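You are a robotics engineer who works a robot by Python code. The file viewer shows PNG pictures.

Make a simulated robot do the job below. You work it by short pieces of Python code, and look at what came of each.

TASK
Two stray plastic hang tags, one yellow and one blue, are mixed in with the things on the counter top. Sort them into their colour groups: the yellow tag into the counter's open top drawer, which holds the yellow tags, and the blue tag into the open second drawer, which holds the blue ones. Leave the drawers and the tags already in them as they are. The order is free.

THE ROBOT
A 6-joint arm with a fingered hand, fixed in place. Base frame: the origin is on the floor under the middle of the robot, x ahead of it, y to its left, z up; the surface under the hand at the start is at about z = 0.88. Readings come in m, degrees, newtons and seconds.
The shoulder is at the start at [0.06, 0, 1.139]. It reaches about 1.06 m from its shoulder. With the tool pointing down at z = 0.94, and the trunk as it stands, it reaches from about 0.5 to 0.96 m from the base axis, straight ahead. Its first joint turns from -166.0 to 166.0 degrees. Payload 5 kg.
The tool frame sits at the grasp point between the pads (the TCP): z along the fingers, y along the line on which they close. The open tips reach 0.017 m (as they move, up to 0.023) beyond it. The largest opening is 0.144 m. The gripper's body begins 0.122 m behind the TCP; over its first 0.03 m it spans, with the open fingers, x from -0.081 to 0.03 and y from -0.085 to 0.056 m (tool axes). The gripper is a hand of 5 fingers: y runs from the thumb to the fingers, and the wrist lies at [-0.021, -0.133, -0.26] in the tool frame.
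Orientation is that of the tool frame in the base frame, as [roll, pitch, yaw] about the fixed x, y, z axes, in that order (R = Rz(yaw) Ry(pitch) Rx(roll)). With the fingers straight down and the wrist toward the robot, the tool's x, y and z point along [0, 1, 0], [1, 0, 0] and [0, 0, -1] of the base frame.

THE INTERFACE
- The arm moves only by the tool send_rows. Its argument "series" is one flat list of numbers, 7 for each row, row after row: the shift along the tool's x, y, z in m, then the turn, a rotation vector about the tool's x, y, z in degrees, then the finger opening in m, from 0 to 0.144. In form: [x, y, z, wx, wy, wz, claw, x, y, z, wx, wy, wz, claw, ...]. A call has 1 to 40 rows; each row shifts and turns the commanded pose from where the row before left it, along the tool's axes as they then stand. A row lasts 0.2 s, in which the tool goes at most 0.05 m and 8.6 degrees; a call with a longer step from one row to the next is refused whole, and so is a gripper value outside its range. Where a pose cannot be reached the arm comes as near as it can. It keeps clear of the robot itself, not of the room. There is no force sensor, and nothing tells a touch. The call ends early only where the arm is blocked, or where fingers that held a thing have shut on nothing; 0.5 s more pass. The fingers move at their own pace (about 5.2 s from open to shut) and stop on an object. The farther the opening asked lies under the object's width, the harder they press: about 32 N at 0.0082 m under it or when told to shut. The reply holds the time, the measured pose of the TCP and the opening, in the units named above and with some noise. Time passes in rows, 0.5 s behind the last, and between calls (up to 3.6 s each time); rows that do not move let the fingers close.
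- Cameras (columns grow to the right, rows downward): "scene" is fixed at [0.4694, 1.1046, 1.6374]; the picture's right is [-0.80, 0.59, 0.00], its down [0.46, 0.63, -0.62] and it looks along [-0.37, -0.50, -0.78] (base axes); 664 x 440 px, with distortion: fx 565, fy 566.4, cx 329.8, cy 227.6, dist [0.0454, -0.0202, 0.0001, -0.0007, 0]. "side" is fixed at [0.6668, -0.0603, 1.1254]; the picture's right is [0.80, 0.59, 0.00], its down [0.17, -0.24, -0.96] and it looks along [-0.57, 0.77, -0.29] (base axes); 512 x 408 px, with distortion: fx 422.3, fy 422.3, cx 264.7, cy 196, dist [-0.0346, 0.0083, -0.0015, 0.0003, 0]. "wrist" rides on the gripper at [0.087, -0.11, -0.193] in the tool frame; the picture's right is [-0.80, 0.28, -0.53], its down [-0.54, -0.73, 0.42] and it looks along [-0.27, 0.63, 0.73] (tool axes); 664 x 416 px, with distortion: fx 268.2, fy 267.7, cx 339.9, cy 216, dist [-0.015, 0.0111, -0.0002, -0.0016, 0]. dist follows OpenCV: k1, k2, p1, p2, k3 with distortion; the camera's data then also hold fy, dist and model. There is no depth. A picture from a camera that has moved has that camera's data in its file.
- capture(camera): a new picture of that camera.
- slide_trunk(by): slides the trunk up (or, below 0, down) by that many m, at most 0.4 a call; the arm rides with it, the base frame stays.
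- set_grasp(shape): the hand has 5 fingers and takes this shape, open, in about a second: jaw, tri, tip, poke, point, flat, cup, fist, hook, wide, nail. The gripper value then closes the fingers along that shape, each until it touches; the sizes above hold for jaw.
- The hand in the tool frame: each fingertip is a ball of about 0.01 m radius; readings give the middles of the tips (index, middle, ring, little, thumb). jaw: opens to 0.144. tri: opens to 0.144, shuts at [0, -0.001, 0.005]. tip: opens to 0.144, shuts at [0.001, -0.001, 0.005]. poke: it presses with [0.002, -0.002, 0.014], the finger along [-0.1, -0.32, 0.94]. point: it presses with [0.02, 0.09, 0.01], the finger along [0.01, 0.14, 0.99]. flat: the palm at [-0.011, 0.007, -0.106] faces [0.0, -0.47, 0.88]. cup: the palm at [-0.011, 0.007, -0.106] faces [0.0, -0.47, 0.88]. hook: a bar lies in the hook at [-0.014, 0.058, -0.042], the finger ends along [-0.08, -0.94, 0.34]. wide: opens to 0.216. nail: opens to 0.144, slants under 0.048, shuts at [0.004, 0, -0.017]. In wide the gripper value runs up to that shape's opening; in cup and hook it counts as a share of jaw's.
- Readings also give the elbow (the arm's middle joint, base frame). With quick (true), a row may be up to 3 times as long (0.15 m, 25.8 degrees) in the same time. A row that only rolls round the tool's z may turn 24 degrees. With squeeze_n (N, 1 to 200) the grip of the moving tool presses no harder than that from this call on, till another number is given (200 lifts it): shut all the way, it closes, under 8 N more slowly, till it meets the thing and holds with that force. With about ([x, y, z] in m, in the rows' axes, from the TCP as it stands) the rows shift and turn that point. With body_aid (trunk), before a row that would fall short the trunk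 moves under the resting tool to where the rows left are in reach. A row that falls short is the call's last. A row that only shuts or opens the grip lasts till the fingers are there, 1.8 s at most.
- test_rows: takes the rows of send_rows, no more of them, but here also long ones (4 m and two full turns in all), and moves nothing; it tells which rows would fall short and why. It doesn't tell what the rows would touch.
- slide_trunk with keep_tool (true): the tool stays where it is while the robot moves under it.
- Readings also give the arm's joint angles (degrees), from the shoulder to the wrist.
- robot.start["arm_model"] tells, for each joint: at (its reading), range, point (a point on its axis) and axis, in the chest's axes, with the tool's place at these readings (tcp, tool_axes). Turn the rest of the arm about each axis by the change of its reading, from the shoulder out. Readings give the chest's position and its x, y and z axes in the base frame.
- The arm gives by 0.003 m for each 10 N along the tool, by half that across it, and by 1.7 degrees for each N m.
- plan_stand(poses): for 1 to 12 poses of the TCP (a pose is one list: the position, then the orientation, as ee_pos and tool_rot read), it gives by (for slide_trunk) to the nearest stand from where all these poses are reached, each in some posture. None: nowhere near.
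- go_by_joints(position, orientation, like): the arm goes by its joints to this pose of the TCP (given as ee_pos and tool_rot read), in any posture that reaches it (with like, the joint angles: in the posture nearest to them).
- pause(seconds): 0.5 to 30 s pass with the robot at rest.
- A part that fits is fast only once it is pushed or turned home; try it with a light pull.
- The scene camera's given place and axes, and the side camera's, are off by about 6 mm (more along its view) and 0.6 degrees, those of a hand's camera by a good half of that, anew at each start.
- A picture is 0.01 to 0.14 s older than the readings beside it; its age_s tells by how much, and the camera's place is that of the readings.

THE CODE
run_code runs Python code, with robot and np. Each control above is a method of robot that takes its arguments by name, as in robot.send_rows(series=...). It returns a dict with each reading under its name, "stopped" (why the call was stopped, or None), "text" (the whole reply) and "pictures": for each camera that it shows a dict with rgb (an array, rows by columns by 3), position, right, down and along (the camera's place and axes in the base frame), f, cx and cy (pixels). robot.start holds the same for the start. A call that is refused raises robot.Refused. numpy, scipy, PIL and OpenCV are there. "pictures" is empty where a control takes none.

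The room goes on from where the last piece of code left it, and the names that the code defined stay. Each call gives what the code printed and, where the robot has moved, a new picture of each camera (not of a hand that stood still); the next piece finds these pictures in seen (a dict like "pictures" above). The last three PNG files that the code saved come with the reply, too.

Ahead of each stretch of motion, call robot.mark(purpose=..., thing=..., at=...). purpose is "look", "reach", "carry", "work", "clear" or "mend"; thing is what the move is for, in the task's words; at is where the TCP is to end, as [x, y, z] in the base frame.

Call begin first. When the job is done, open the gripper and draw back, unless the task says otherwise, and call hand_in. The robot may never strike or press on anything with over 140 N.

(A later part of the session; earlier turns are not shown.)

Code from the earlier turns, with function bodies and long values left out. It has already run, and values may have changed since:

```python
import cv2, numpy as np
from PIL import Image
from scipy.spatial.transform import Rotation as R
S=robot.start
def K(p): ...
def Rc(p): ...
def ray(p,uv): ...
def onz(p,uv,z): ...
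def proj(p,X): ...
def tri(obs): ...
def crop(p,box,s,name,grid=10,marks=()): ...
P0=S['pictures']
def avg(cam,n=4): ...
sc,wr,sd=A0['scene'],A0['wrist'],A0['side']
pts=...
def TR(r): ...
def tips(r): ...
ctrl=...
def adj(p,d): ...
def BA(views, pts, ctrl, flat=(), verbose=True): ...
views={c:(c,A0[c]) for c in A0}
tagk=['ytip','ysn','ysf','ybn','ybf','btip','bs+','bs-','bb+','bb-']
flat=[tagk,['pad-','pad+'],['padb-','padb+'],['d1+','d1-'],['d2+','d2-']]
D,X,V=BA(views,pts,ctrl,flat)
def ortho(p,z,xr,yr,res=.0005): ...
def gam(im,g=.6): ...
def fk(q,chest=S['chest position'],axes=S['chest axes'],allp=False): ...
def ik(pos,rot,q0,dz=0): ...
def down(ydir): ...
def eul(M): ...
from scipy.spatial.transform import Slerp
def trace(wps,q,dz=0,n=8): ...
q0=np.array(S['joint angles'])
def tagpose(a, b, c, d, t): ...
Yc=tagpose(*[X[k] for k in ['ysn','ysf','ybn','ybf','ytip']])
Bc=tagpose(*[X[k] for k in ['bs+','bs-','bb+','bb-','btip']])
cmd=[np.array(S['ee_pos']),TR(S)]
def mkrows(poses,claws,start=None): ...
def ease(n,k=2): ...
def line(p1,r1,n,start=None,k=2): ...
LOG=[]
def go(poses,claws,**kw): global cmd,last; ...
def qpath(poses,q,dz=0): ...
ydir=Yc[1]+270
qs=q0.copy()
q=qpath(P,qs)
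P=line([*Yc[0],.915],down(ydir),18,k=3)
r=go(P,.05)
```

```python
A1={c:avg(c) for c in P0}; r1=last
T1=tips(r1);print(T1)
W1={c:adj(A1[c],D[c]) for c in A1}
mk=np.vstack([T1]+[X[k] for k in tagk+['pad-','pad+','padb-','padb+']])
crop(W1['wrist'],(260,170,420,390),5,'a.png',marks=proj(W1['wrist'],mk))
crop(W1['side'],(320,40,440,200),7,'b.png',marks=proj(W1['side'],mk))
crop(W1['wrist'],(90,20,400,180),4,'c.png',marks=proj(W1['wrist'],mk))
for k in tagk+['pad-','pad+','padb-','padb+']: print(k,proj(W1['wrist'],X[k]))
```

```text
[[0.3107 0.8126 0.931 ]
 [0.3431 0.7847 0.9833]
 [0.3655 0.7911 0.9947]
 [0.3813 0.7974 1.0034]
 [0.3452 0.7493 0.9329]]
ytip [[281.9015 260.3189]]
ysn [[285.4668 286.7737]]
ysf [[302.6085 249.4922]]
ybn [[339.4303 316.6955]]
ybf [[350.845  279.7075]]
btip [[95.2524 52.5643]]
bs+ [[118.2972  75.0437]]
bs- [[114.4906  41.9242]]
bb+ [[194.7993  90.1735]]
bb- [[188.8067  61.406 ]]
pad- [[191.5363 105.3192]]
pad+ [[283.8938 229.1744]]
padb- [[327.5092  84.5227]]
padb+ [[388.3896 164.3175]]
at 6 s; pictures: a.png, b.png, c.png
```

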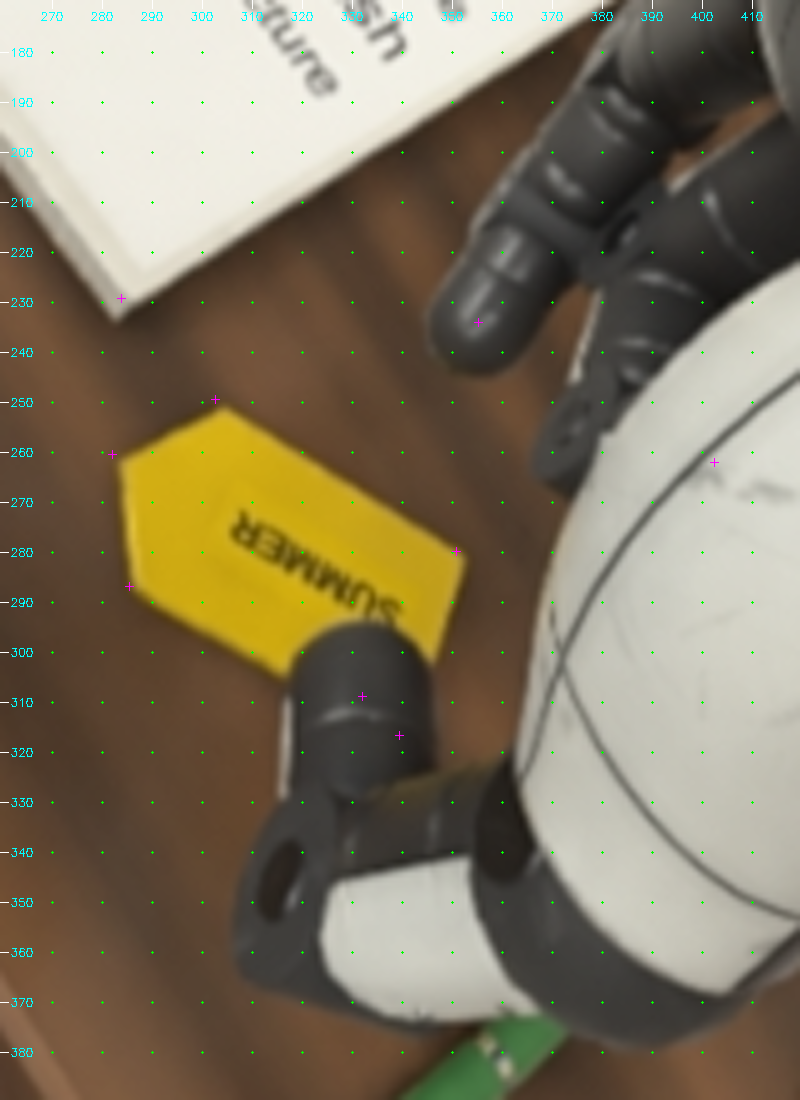

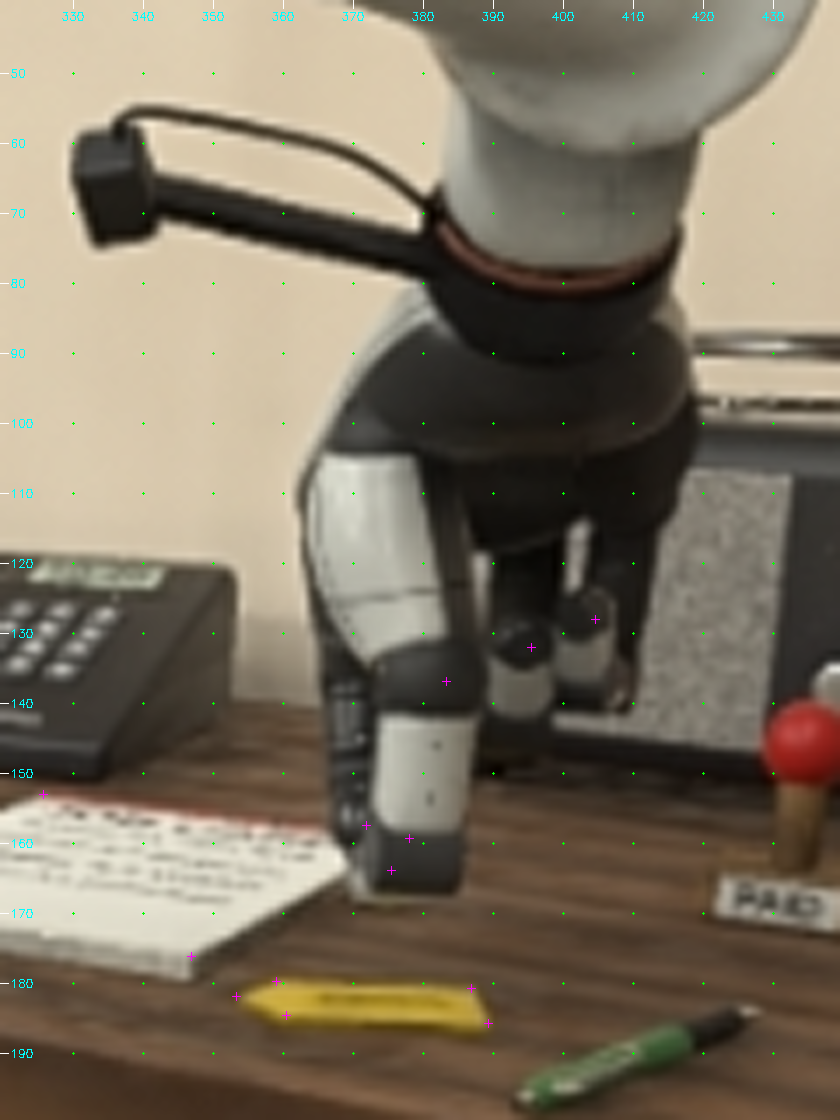

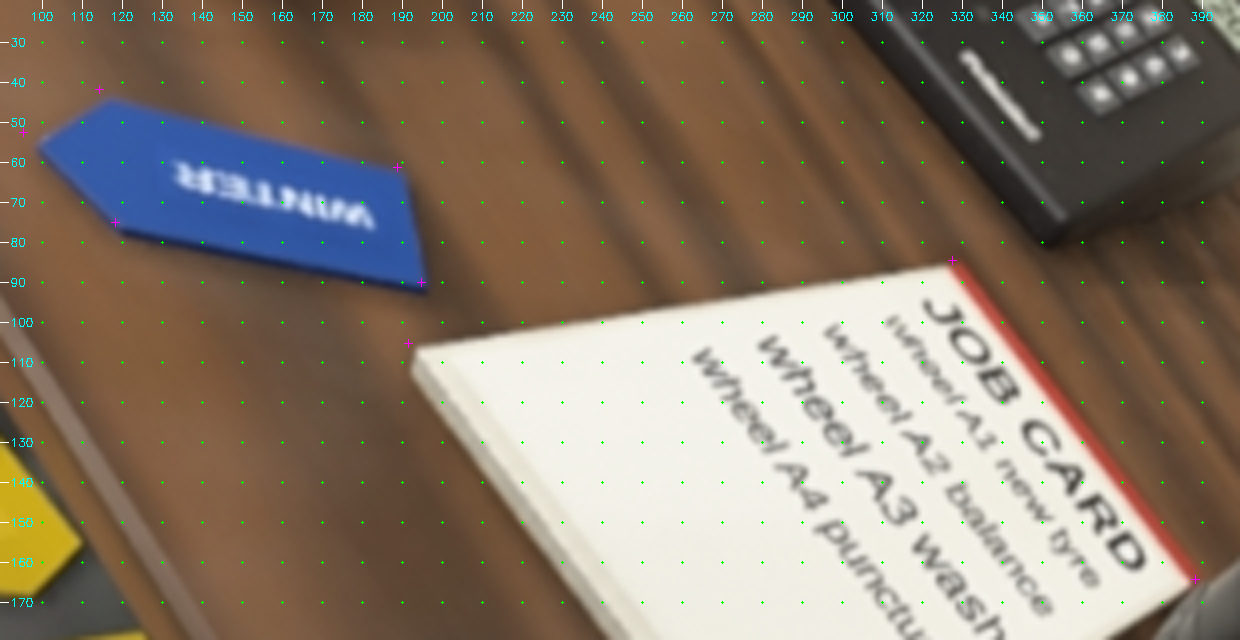

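```python
for k,uv in {'ytip':(283.8,261.7),'ysn':(286.7,287.5),'ysf':(304.3,250.8),'ybf':(352.8,281.3),'btip':(98.5,55.5),'bs+':(120,76.5),'bs-':(117,44),'bb+':(196,91),'bb-':(191,62.5),'pad-':(193.5,106.7),'pad+':(285.7,230.2),'padb-':(329,85),'padb+':(389.8,164.5),'hash':(364.7,42.7)}.items(): pts[k]['w1']=uv
views['w1']=('wrist',A1['wrist'])
ctrl+=[('w1',T1[0],(355.3,234.2),1),('w1',T1[4],(331.8,308),1),('side',T1[2],(394.3,132.5),1),('side',T1[3],(403.4,127.7),1)]
D,X,V=BA(views,pts,ctrl,flat)
Yc=tagpose(*[X[k] for k in ['ysn','ysf','ybn','ybf','ytip']]);Bc=tagpose(*[X[k] for k in ['bs+','bs-','bb+','bb-','btip']]);print(Yc,Bc)
Image.fromarray(gam(ortho(V['w1'],.738,(-.1,.45),(.5,.85)))).save('a.png')
crop(A1['scene'],(150,220,360,410),5,'b.png',marks=proj(V['scene'],T1))
```

```text
cost 20.79708059353666
scene [-0.0038  0.0021 -0.0084] [-0.5666  0.0034  0.6901]
side [0.0003 0.0015 0.0022] [-0.0683 -0.1355 -0.3364]
wrist [0.0009 0.0004 0.0014] [ 0.1447 -0.1515 -0.1797]
ytip [0.2947 0.7641 0.8829] [0.0005 0.0006 0.0007] [(-0.6, -0.1), (-0.4, -0.7), (-0.6, -0.1), (-0.0, -0.1)]
ysn [0.3156 0.7529 0.883 ] [0.0005 0.0006 0.0007] [(0.1, -0.2), (0.2, 0.1), (0.2, 0.0)]
ysf [0.2964 0.7889 0.8829] [0.0005 0.0006 0.0007] [(-0.0, -0.0), (0.4, -0.4), (-0.0, -0.2)]
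ybn [0.3683 0.7819 0.883 ] [0.0008 0.0008 0.0007] [(-0.2, 0.3), (0.0, 0.2), (-0.4, -0.5)]
ybf [0.3499 0.8172 0.8831] [0.0006 0.0007 0.0007] [(-0.4, 0.4), (0.2, -0.1), (-0.2, 0.3), (-0.2, -0.4)]
btip [0.0561 0.7246 0.8829] [0.0006 0.0005 0.0007] [(-0.0, 0.3), (0.1, -0.4), (-0.1, -0.3)]
bs+ [0.0797 0.7301 0.883 ] [0.0006 0.0005 0.0007] [(0.1, -0.2), (0.1, 0.3), (0.1, 0.1)]
bs- [0.042  0.7439 0.883 ] [0.0006 0.0005 0.0007] [(0.1, -0.1), (-0.0, -0.2), (-0.0, 0.0)]
bb+ [0.0998 0.7864 0.8831] [0.0005 0.0005 0.0007] [(0.1, 0.2), (0.1, 0.4), (-0.4, -0.1), (0.1, 0.3)]
bb- [0.0626 0.8002 0.8832] [0.0006 0.0005 0.0007] [(0.1, 0.3), (-0.2, 0.1), (-0.3, 0.3)]
pad- [0.123  0.7707 0.889 ] [0.0005 0.0005 0.0008] [(0.2, 0.2), (0.2, -0.0), (0.0, 0.1), (-0.1, 0.0)]
pad+ [0.2708 0.7804 0.8889] [0.0005 0.0005 0.0008] [(-0.1, 0.1), (-0.0, 0.1), (0.1, -0.4), (-0.1, -0.0)]
padb- [0.1078 0.9802 0.8894] [0.0006 0.0005 0.0009] [(0.3, -0.4), (0.1, -0.6), (0.3, 0.4), (-0.3, 0.1)]
padb+ [0.2575 0.9902 0.8895] [0.0007 0.0008 0.0009] [(-0.2, 0.1), (0.2, -0.1), (-0.1, 0.1)]
hash [0.0517 1.0986 0.9202] [0.0007 0.0007 0.0009] [(0.0, -0.3), (-0.1, 0.0), (0.5, -0.2), (-0.1, 0.4)]
ball [0.4    0.9801 0.9431] [0.0013 0.0011 0.0012] [(0.1, -0.1), (-0.1, 0.2)]
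d1+ [0.3936 0.5399 0.8315] [0.0011 0.0014 0.0012] [(0.2, -0.3), (0.3, 0.1)]
d1- [-0.0551  0.5394  0.8315] [0.0014 0.0014 0.0012] [(-0.0, 0.1), (-0.1, -0.0)]
d2+ [0.3935 0.3518 0.7207] [0.0015 0.0018 0.0017] [(0.2, -0.2), (0.2, 0.1)]
d2- [-0.0558  0.3508  0.7207] [0.002  0.0018 0.0017] [(0.0, -0.1), (0.1, 0.0)]
cc [-0.1542  0.7008  0.8783] [0.0015 0.0013 0.0015] [(-0.0, 0.1), (-0.1, -0.1)]
scene [0.8254 0.1681]
scene [-0.6019  0.116 ]
side [0.508 0.131]
side [-0.3723  0.3251]
side [-0.3197  0.2565]
wrist [0.6135 0.584 ]
wrist [-0.1687  0.1794]
wrist [ 0.5838 -0.006 ]
w1 [0.0464 0.0043]
w1 [0.4408 0.7659]
side [ 0.2322 -0.4507]
side [0.2096 0.4549]
(array([0.3295, 0.7836]), np.float64(-151.64683935165687), np.float64(0.03979941558467655), np.float64(0.07351296707224399)) (array([0.0698, 0.7619]), np.float64(-109.86864332037115), np.float64(0.039726147095107384), np.float64(0.07316370064773638))
at 6 s; pictures: a.png, b.png
```

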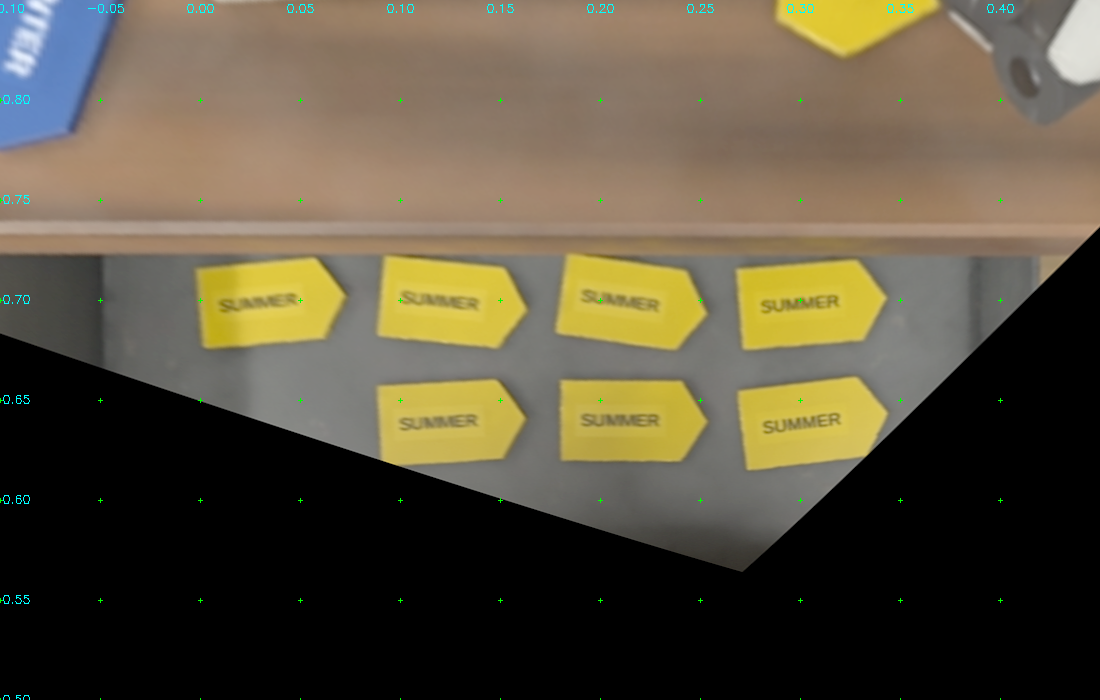

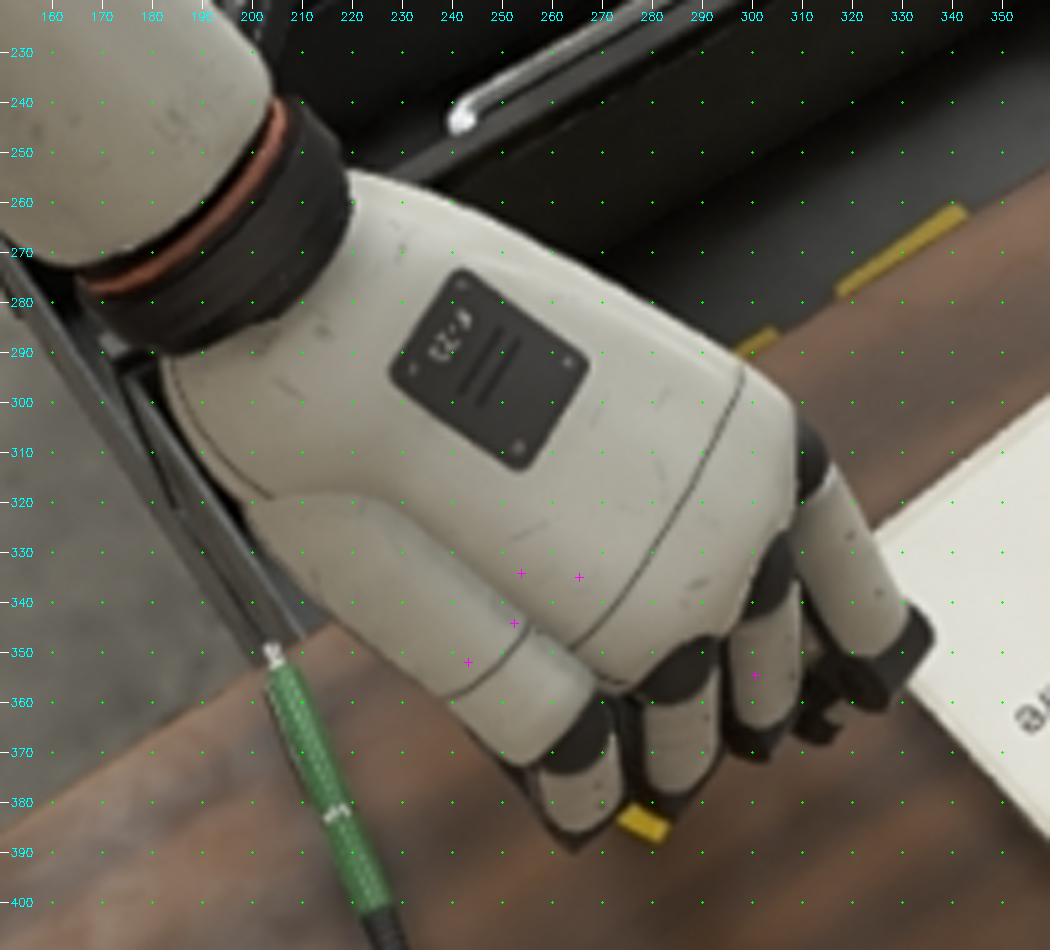

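```python
off=np.array(last['ee_pos'])-cmd[0]
Rg=down(Yc[1]+270)
tgt=np.array([*Yc[0],.8745])-Rg@np.array([.0025,0,0])
print(tgt)
r=go(line(tgt-off,Rg,6),.05)
A2={c:avg(c,3) for c in ['wrist','side']}
W2={c:adj(A2[c],D[c]) for c in A2}
mk=np.vstack([tips(r)]+[X[k] for k in tagk])
crop(W2['wrist'],(280,200,400,370),6,'a.png',marks=proj(W2['wrist'],mk))
crop(W2['side'],(340,140,420,210),12,'b.png',marks=proj(W2['side'],mk))
```

```text
[0.3317 0.7848 0.8745]
time_s: 7.3
ee_pos: [0.331, 0.7835, 0.8768]
tool_rot: [179.8, 0.0, -151.5]
opening: 0.0498
shape: nail
fingertips: [[0.0026, 0.034, -0.0152], [-0.013, -0.0049, -0.0665], [-0.0357, -0.0099, -0.0779], [-0.0526, -0.0119, -0.0866], [0.0021, -0.0371, -0.0162]]
joint angles: [-62.3, 74.8, 0.0, 28.4, 16.7, 69.5, -89.4]
elbow: [0.2221, 0.3102, 1.1969]
joints allow a turn about the tool's z of: [40.0, 0.0]
trunk travel left (down, up): [-0.548, 0.042]
chest position: [0.0013, 0.0019, 1.1387]
chest axes: [[1.0, 0.0, -0.0005], [0.0, 1.0, -0.0025], [0.0005, 0.0025, 1.0]]
stopped None | meas-cmd [ 0.0007 -0.001   0.0041] [-0.2     0.0003 -0.1468]
at 7 s; pictures: scene, wrist, side, a.png, b.png
```

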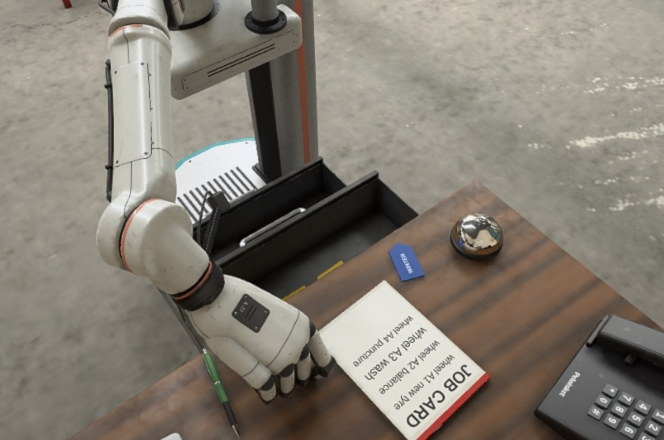

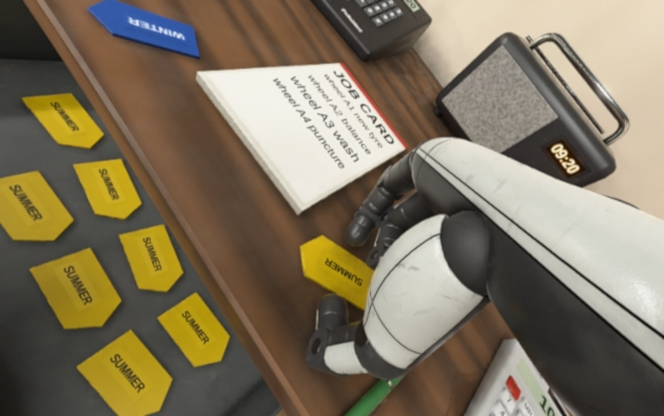

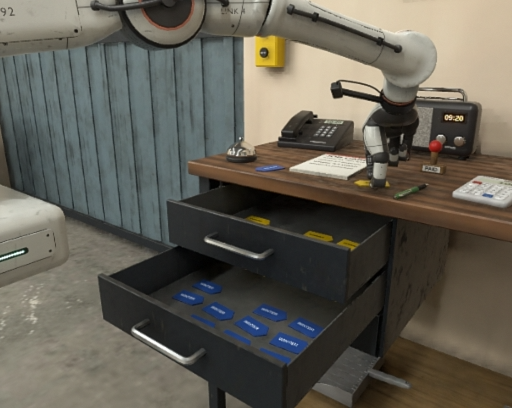

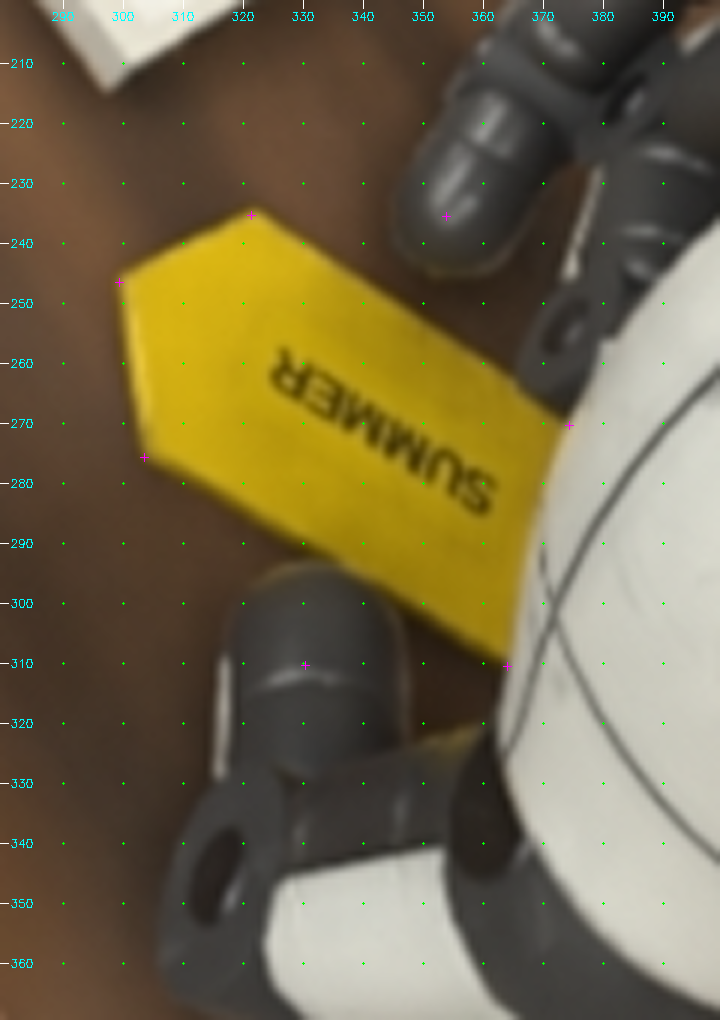

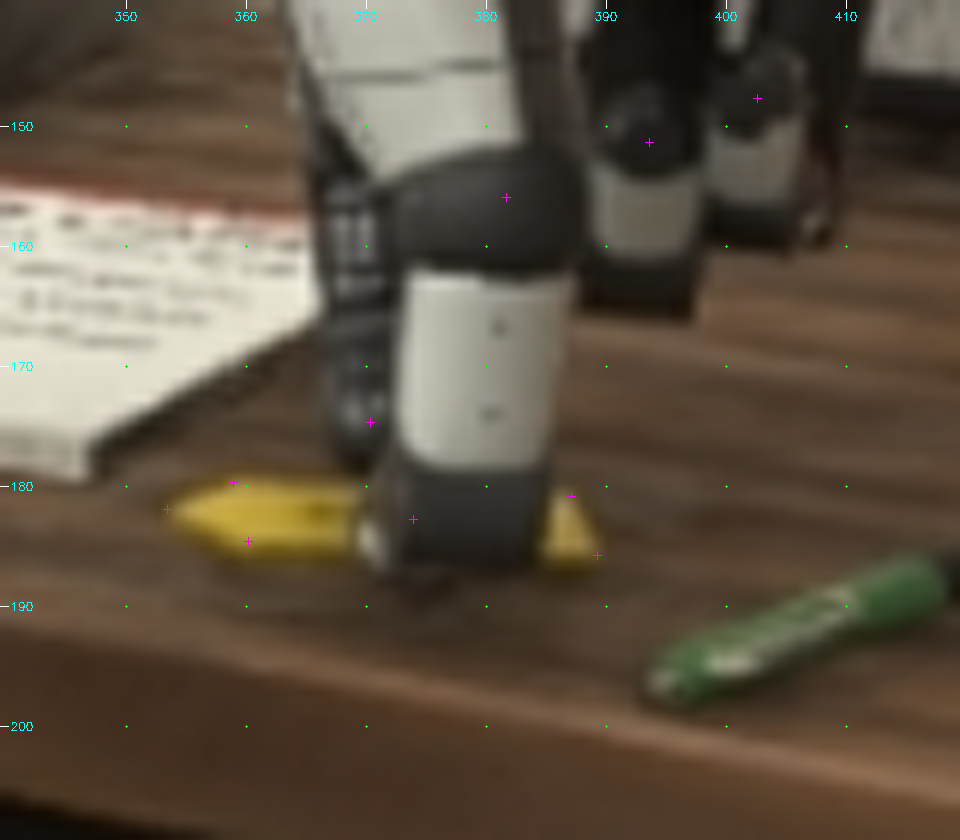

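```python
r=go([tuple(cmd)],0.0,squeeze_n=5)
def look(box=(280,200,400,370),sbox=None,extra=()):
    global Wn
    An={c:avg(c,3) for c in ['wrist','side']}
    Wn={c:adj(An[c],D[c]) for c in An}
    mk=np.vstack([tips(last)]+list(extra))
    crop(Wn['wrist'],box,6,'a.png',marks=proj(Wn['wrist'],mk))
    u,v=proj(Wn['side'],last['ee_pos'])[0].astype(int)
    crop(Wn['side'],sbox or (u-45,v-50,u+45,v+25),11,'b.png',marks=proj(Wn['side'],mk))
look(extra=[X[k] for k in tagk])
```

```text
time_s: 8.8
ee_pos: [0.3305, 0.7838, 0.8737]
tool_rot: [179.9, 0.1, -151.6]
opening: 0.033
shape: nail
fingertips: [[0.0029, 0.0264, -0.016], [-0.0127, -0.0048, -0.074], [-0.0348, -0.011, -0.084], [-0.0511, -0.0114, -0.0935], [0.0031, -0.029, -0.0173]]
joint angles: [-62.3, 74.9, 0.0, 28.5, 16.6, 69.4, -89.3]
elbow: [0.224, 0.3087, 1.1921]
joints allow a turn about the tool's z of: [40.0, 0.0]
trunk travel left (down, up): [-0.548, 0.042]
chest position: [0.0014, 0.0021, 1.1386]
chest axes: [[1.0, 0.0, -0.0006], [0.0, 1.0, -0.0027], [0.0006, 0.0027, 1.0]]
stopped None | meas-cmd [ 0.0002 -0.0007  0.001 ] [-0.1    -0.1    -0.0469]
at 9 s; pictures: scene, wrist, side, a.png, b.png
```

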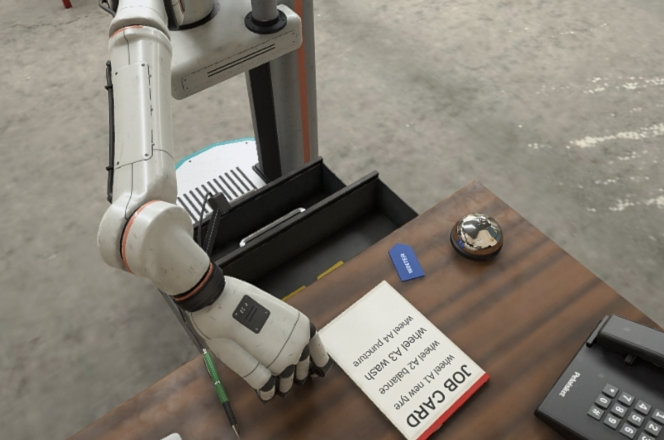

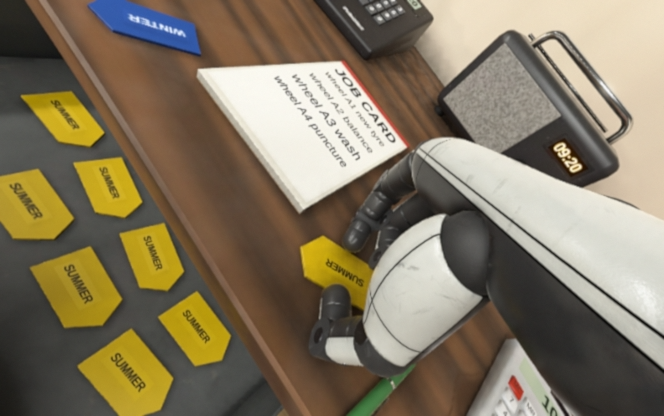

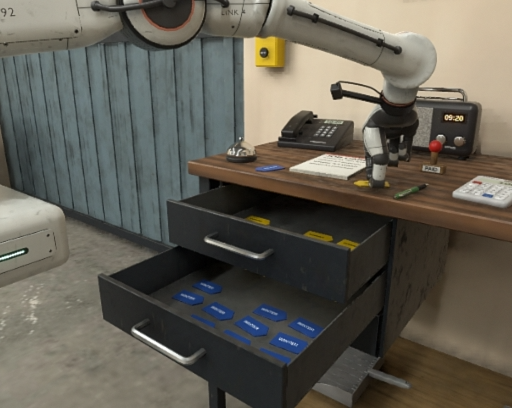

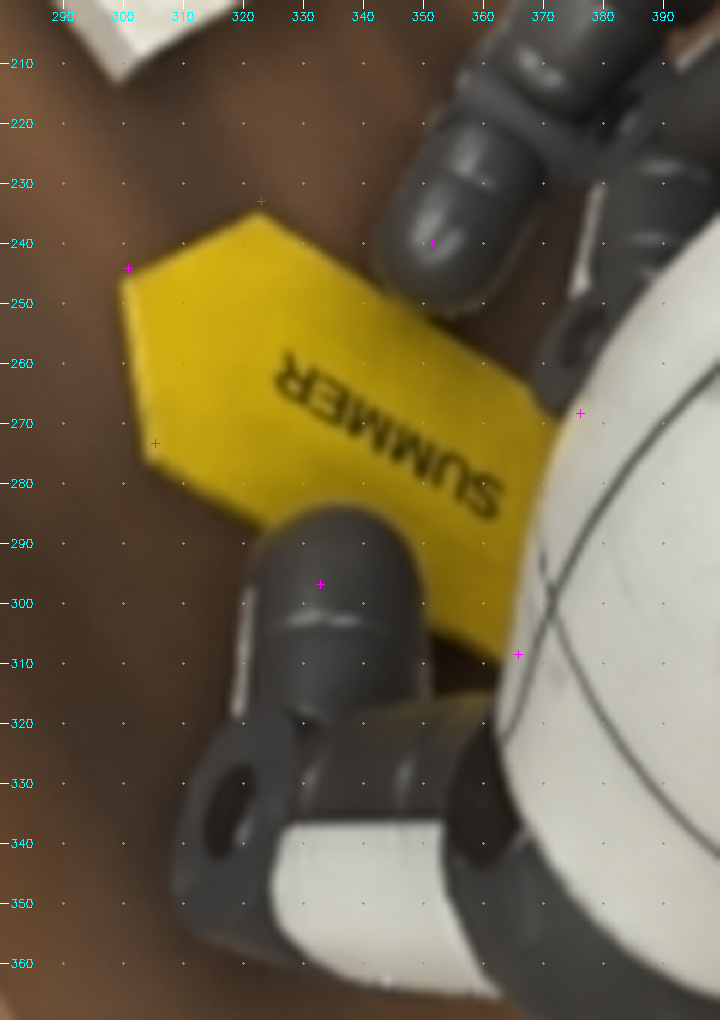

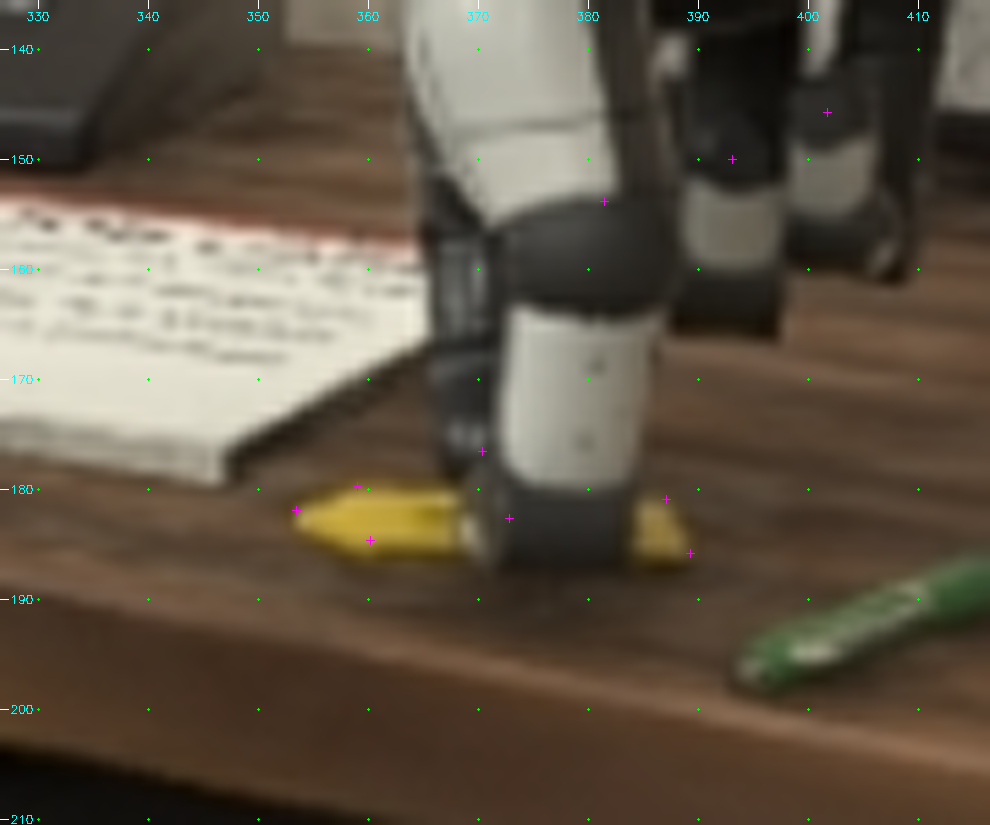

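```python
robot.mark(purpose='carry',thing='yellow tag',at=[.035,.61,.732])
r=go([(cmd[0]+[0,0,.008*i],cmd[1]) for i in range(1,6)],0.0)
look()
```

```text
time_s: 10.4
ee_pos: [0.3311, 0.7834, 0.9147]
tool_rot: [179.9, 0.1, -151.6]
opening: 0.0322
shape: nail
fingertips: [[0.0029, 0.0264, -0.016], [-0.0133, -0.0043, -0.0803], [-0.036, -0.0085, -0.0908], [-0.052, -0.0093, -0.0977], [0.0031, -0.029, -0.0173]]
joint angles: [-62.3, 72.4, 0.0, 27.5, 14.3, 72.9, -88.2]
elbow: [0.2241, 0.3107, 1.2084]
joints allow a turn about the tool's z of: [40.0, 0.0]
trunk travel left (down, up): [-0.548, 0.042]
chest position: [0.0014, 0.0022, 1.1386]
chest axes: [[1.0, 0.0, -0.0006], [0.0, 1.0, -0.0027], [0.0006, 0.0027, 1.0]]
stopped None | meas-cmd [ 0.0008 -0.0011  0.002 ] [-0.1    -0.1    -0.0469]
at 10 s; pictures: scene, wrist, side, a.png, b.png
```

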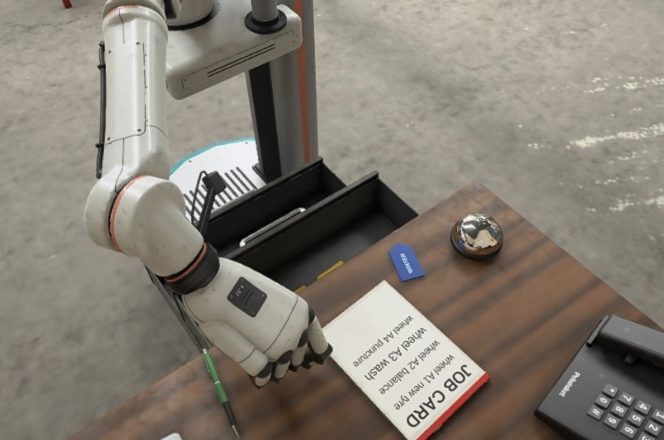

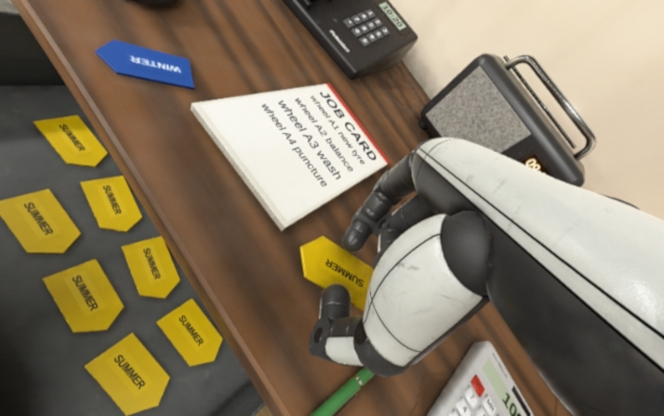

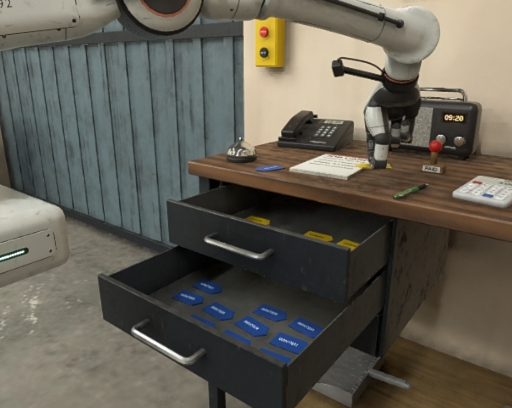

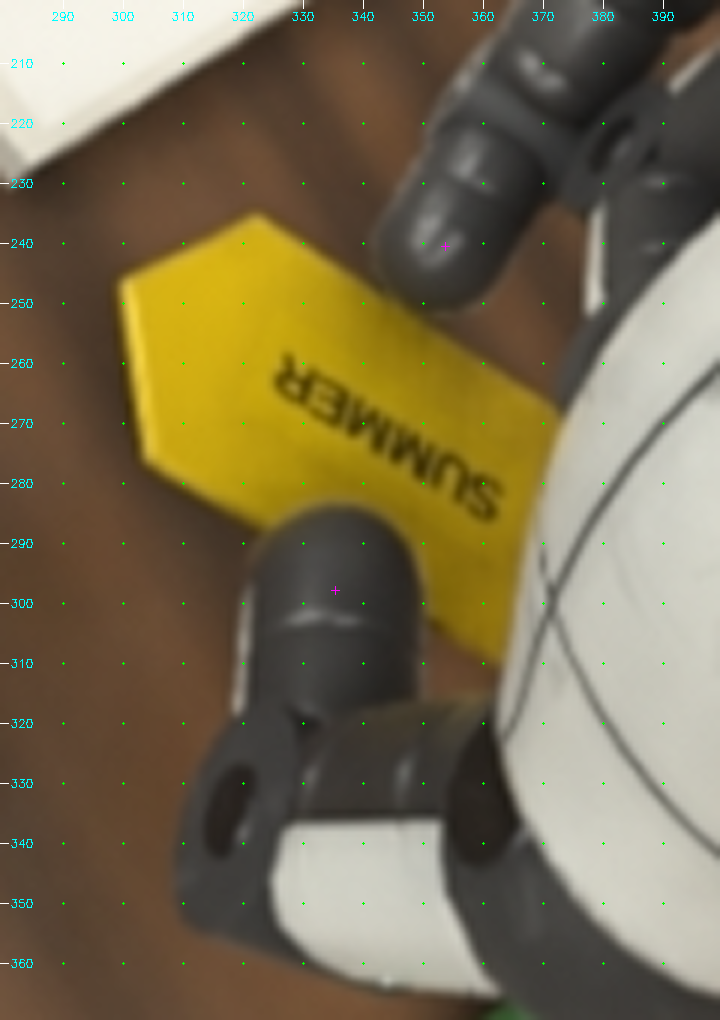

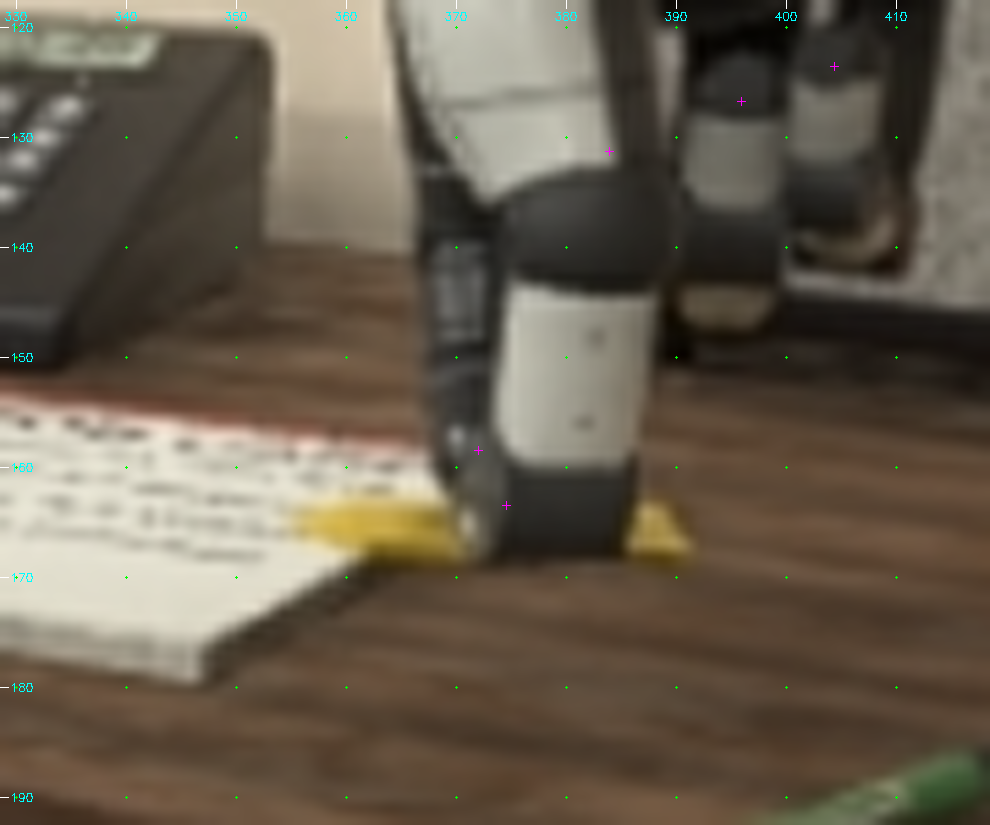

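```python
def totool(p,r):
    q=dict(p);M=TR(r)
    q['position']=M.T@(p['position']-np.array(r['ee_pos']))
    for k in ['right','down','along']: q[k]=M.T@p[k]
    return q
s0=totool(V['scene'],S);d0=totool(V['side'],S);s1=totool(adj(A1['scene'],D['scene']),r1);d1=totool(adj(A1['side'],D['side']),r1);w1=totool(V['w1'],r1)
for n,o in {'MCPi':[(s0,(457,134)),(d0,(251,62)),(s1,(308,311))],'MCPm':[(s0,(436,123)),(d0,(245,62)),(s1,(302,335))],'MCPr':[(s0,(424,108)),(d0,(233,61)),(s1,(285,354))],'MCPl':[(s0,(420,95)),(d0,(221,61)),(s1,(264,367))],
 'PIPm0':[(s0,(410,165)),(d0,(258,87))],'PIPr0':[(s0,(399,146)),(d0,(246,86))],'PIPl0':[(s0,(404,127)),(d0,(233,82))],
 'PIPi1':[(s1,(327,351)),(w1,(394,178))],'PIPl1':[(s1,(265,382)),(d1,(406,136))],'PIPr1':[(s1,(286,374)),(d1,(395,143))],
 'IPt':[(w1,(330,355)),(d1,(379,161))],'MCPt':[(w1,(385,350)),(d1,(381,138))],'ring':[(s1,(195,262)),(d1,(399,76)),(s0,(516,33))]}.items():
    print(n,*tri([(p,np.array(uv,float)) for p,uv in o]))
print('d1 inner',onz(V['scene'],(172,293.5),.8315),onz(V['scene'],(378,173.7),.8315), 'd2 inner',onz(V['scene'],(141,257),.7207),onz(V['scene'],(322,160),.7207))
print('side wall top',tri([(V['scene'],np.array((379,179.))),(V['side'],np.array((181,200.5)))]))
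```

```text
MCPi [ 0.0178  0.0435 -0.1145] [array([-0.1, -0.6]), array([0. , 0.4]), array([ 0.3, -0.4])]
MCPm [-0.0142  0.051  -0.1144] [array([-0.3, -0.4]), array([-0.1,  0.3]), array([ 0.3, -0.5])]
MCPr [-0.0456  0.0436 -0.116 ] [array([-0. , -0.9]), array([0.6, 0.5]), array([-0.5, -0.1])]
MCPl [-0.0696  0.029  -0.1156] [array([-0., -1.]), array([0.6, 0.5]), array([-0.4, -0.1])]
PIPm0 [-0.0136  0.0895 -0.0597] [array([ 0.1, -0.6]), array([0.2, 0.2])]
PIPr0 [-0.0475  0.0808 -0.0635] [array([-0. ,  0.1]), array([-0.1, -0.1])]
PIPl0 [-0.0651  0.0572 -0.0725] [array([-0.1,  0.6]), array([-0.3, -0.3])]
PIPi1 [ 0.0039  0.0754 -0.0582] [array([ 0.7, -0.5]), array([0.5, 1.2])]
PIPl1 [-0.0668  0.0245 -0.0648] [array([ 0.6, -0.8]), array([0.5, 0.2])]
PIPr1 [-0.0445  0.0383 -0.0478] [array([-1. ,  1.4]), array([-0.9, -0.3])]
IPt [-0.0012 -0.0689 -0.0287] [array([1.3, 0.5]), array([-0.4,  0.2])]
MCPt [-0.0033 -0.0669 -0.0748] [array([-2.5, -0.7]), array([ 0.6, -0.4])]
ring [-0.0198 -0.0812 -0.1914] [array([-2.1,  2. ]), array([-1.8, -0.8]), array([-0.6,  0.4])]
d1 inner [0.3947 0.5521 0.8315] [-0.0532  0.5509  0.8315] d2 inner [0.3932 0.3632 0.7207] [-0.0516  0.3649  0.7207]
side wall top (array([-0.0416,  0.5657,  0.8291]), [array([-0.7,  2.6]), array([-1.7, -1.5])])
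at 10 s; pictures: none, as the robot has not moved
```

```python
p=dict(A1['wrist']);crop(p,(0,100,240,416),3,'a.png')
p=dict(sc);p['rgb']=gam(sc['rgb'],.5);crop(p,(150,240,310,360),8,'b.png')
crop(p,(290,145,430,290),7,'c.png')
```

```text
at 10 s; pictures: a.png, b.png, c.png
```

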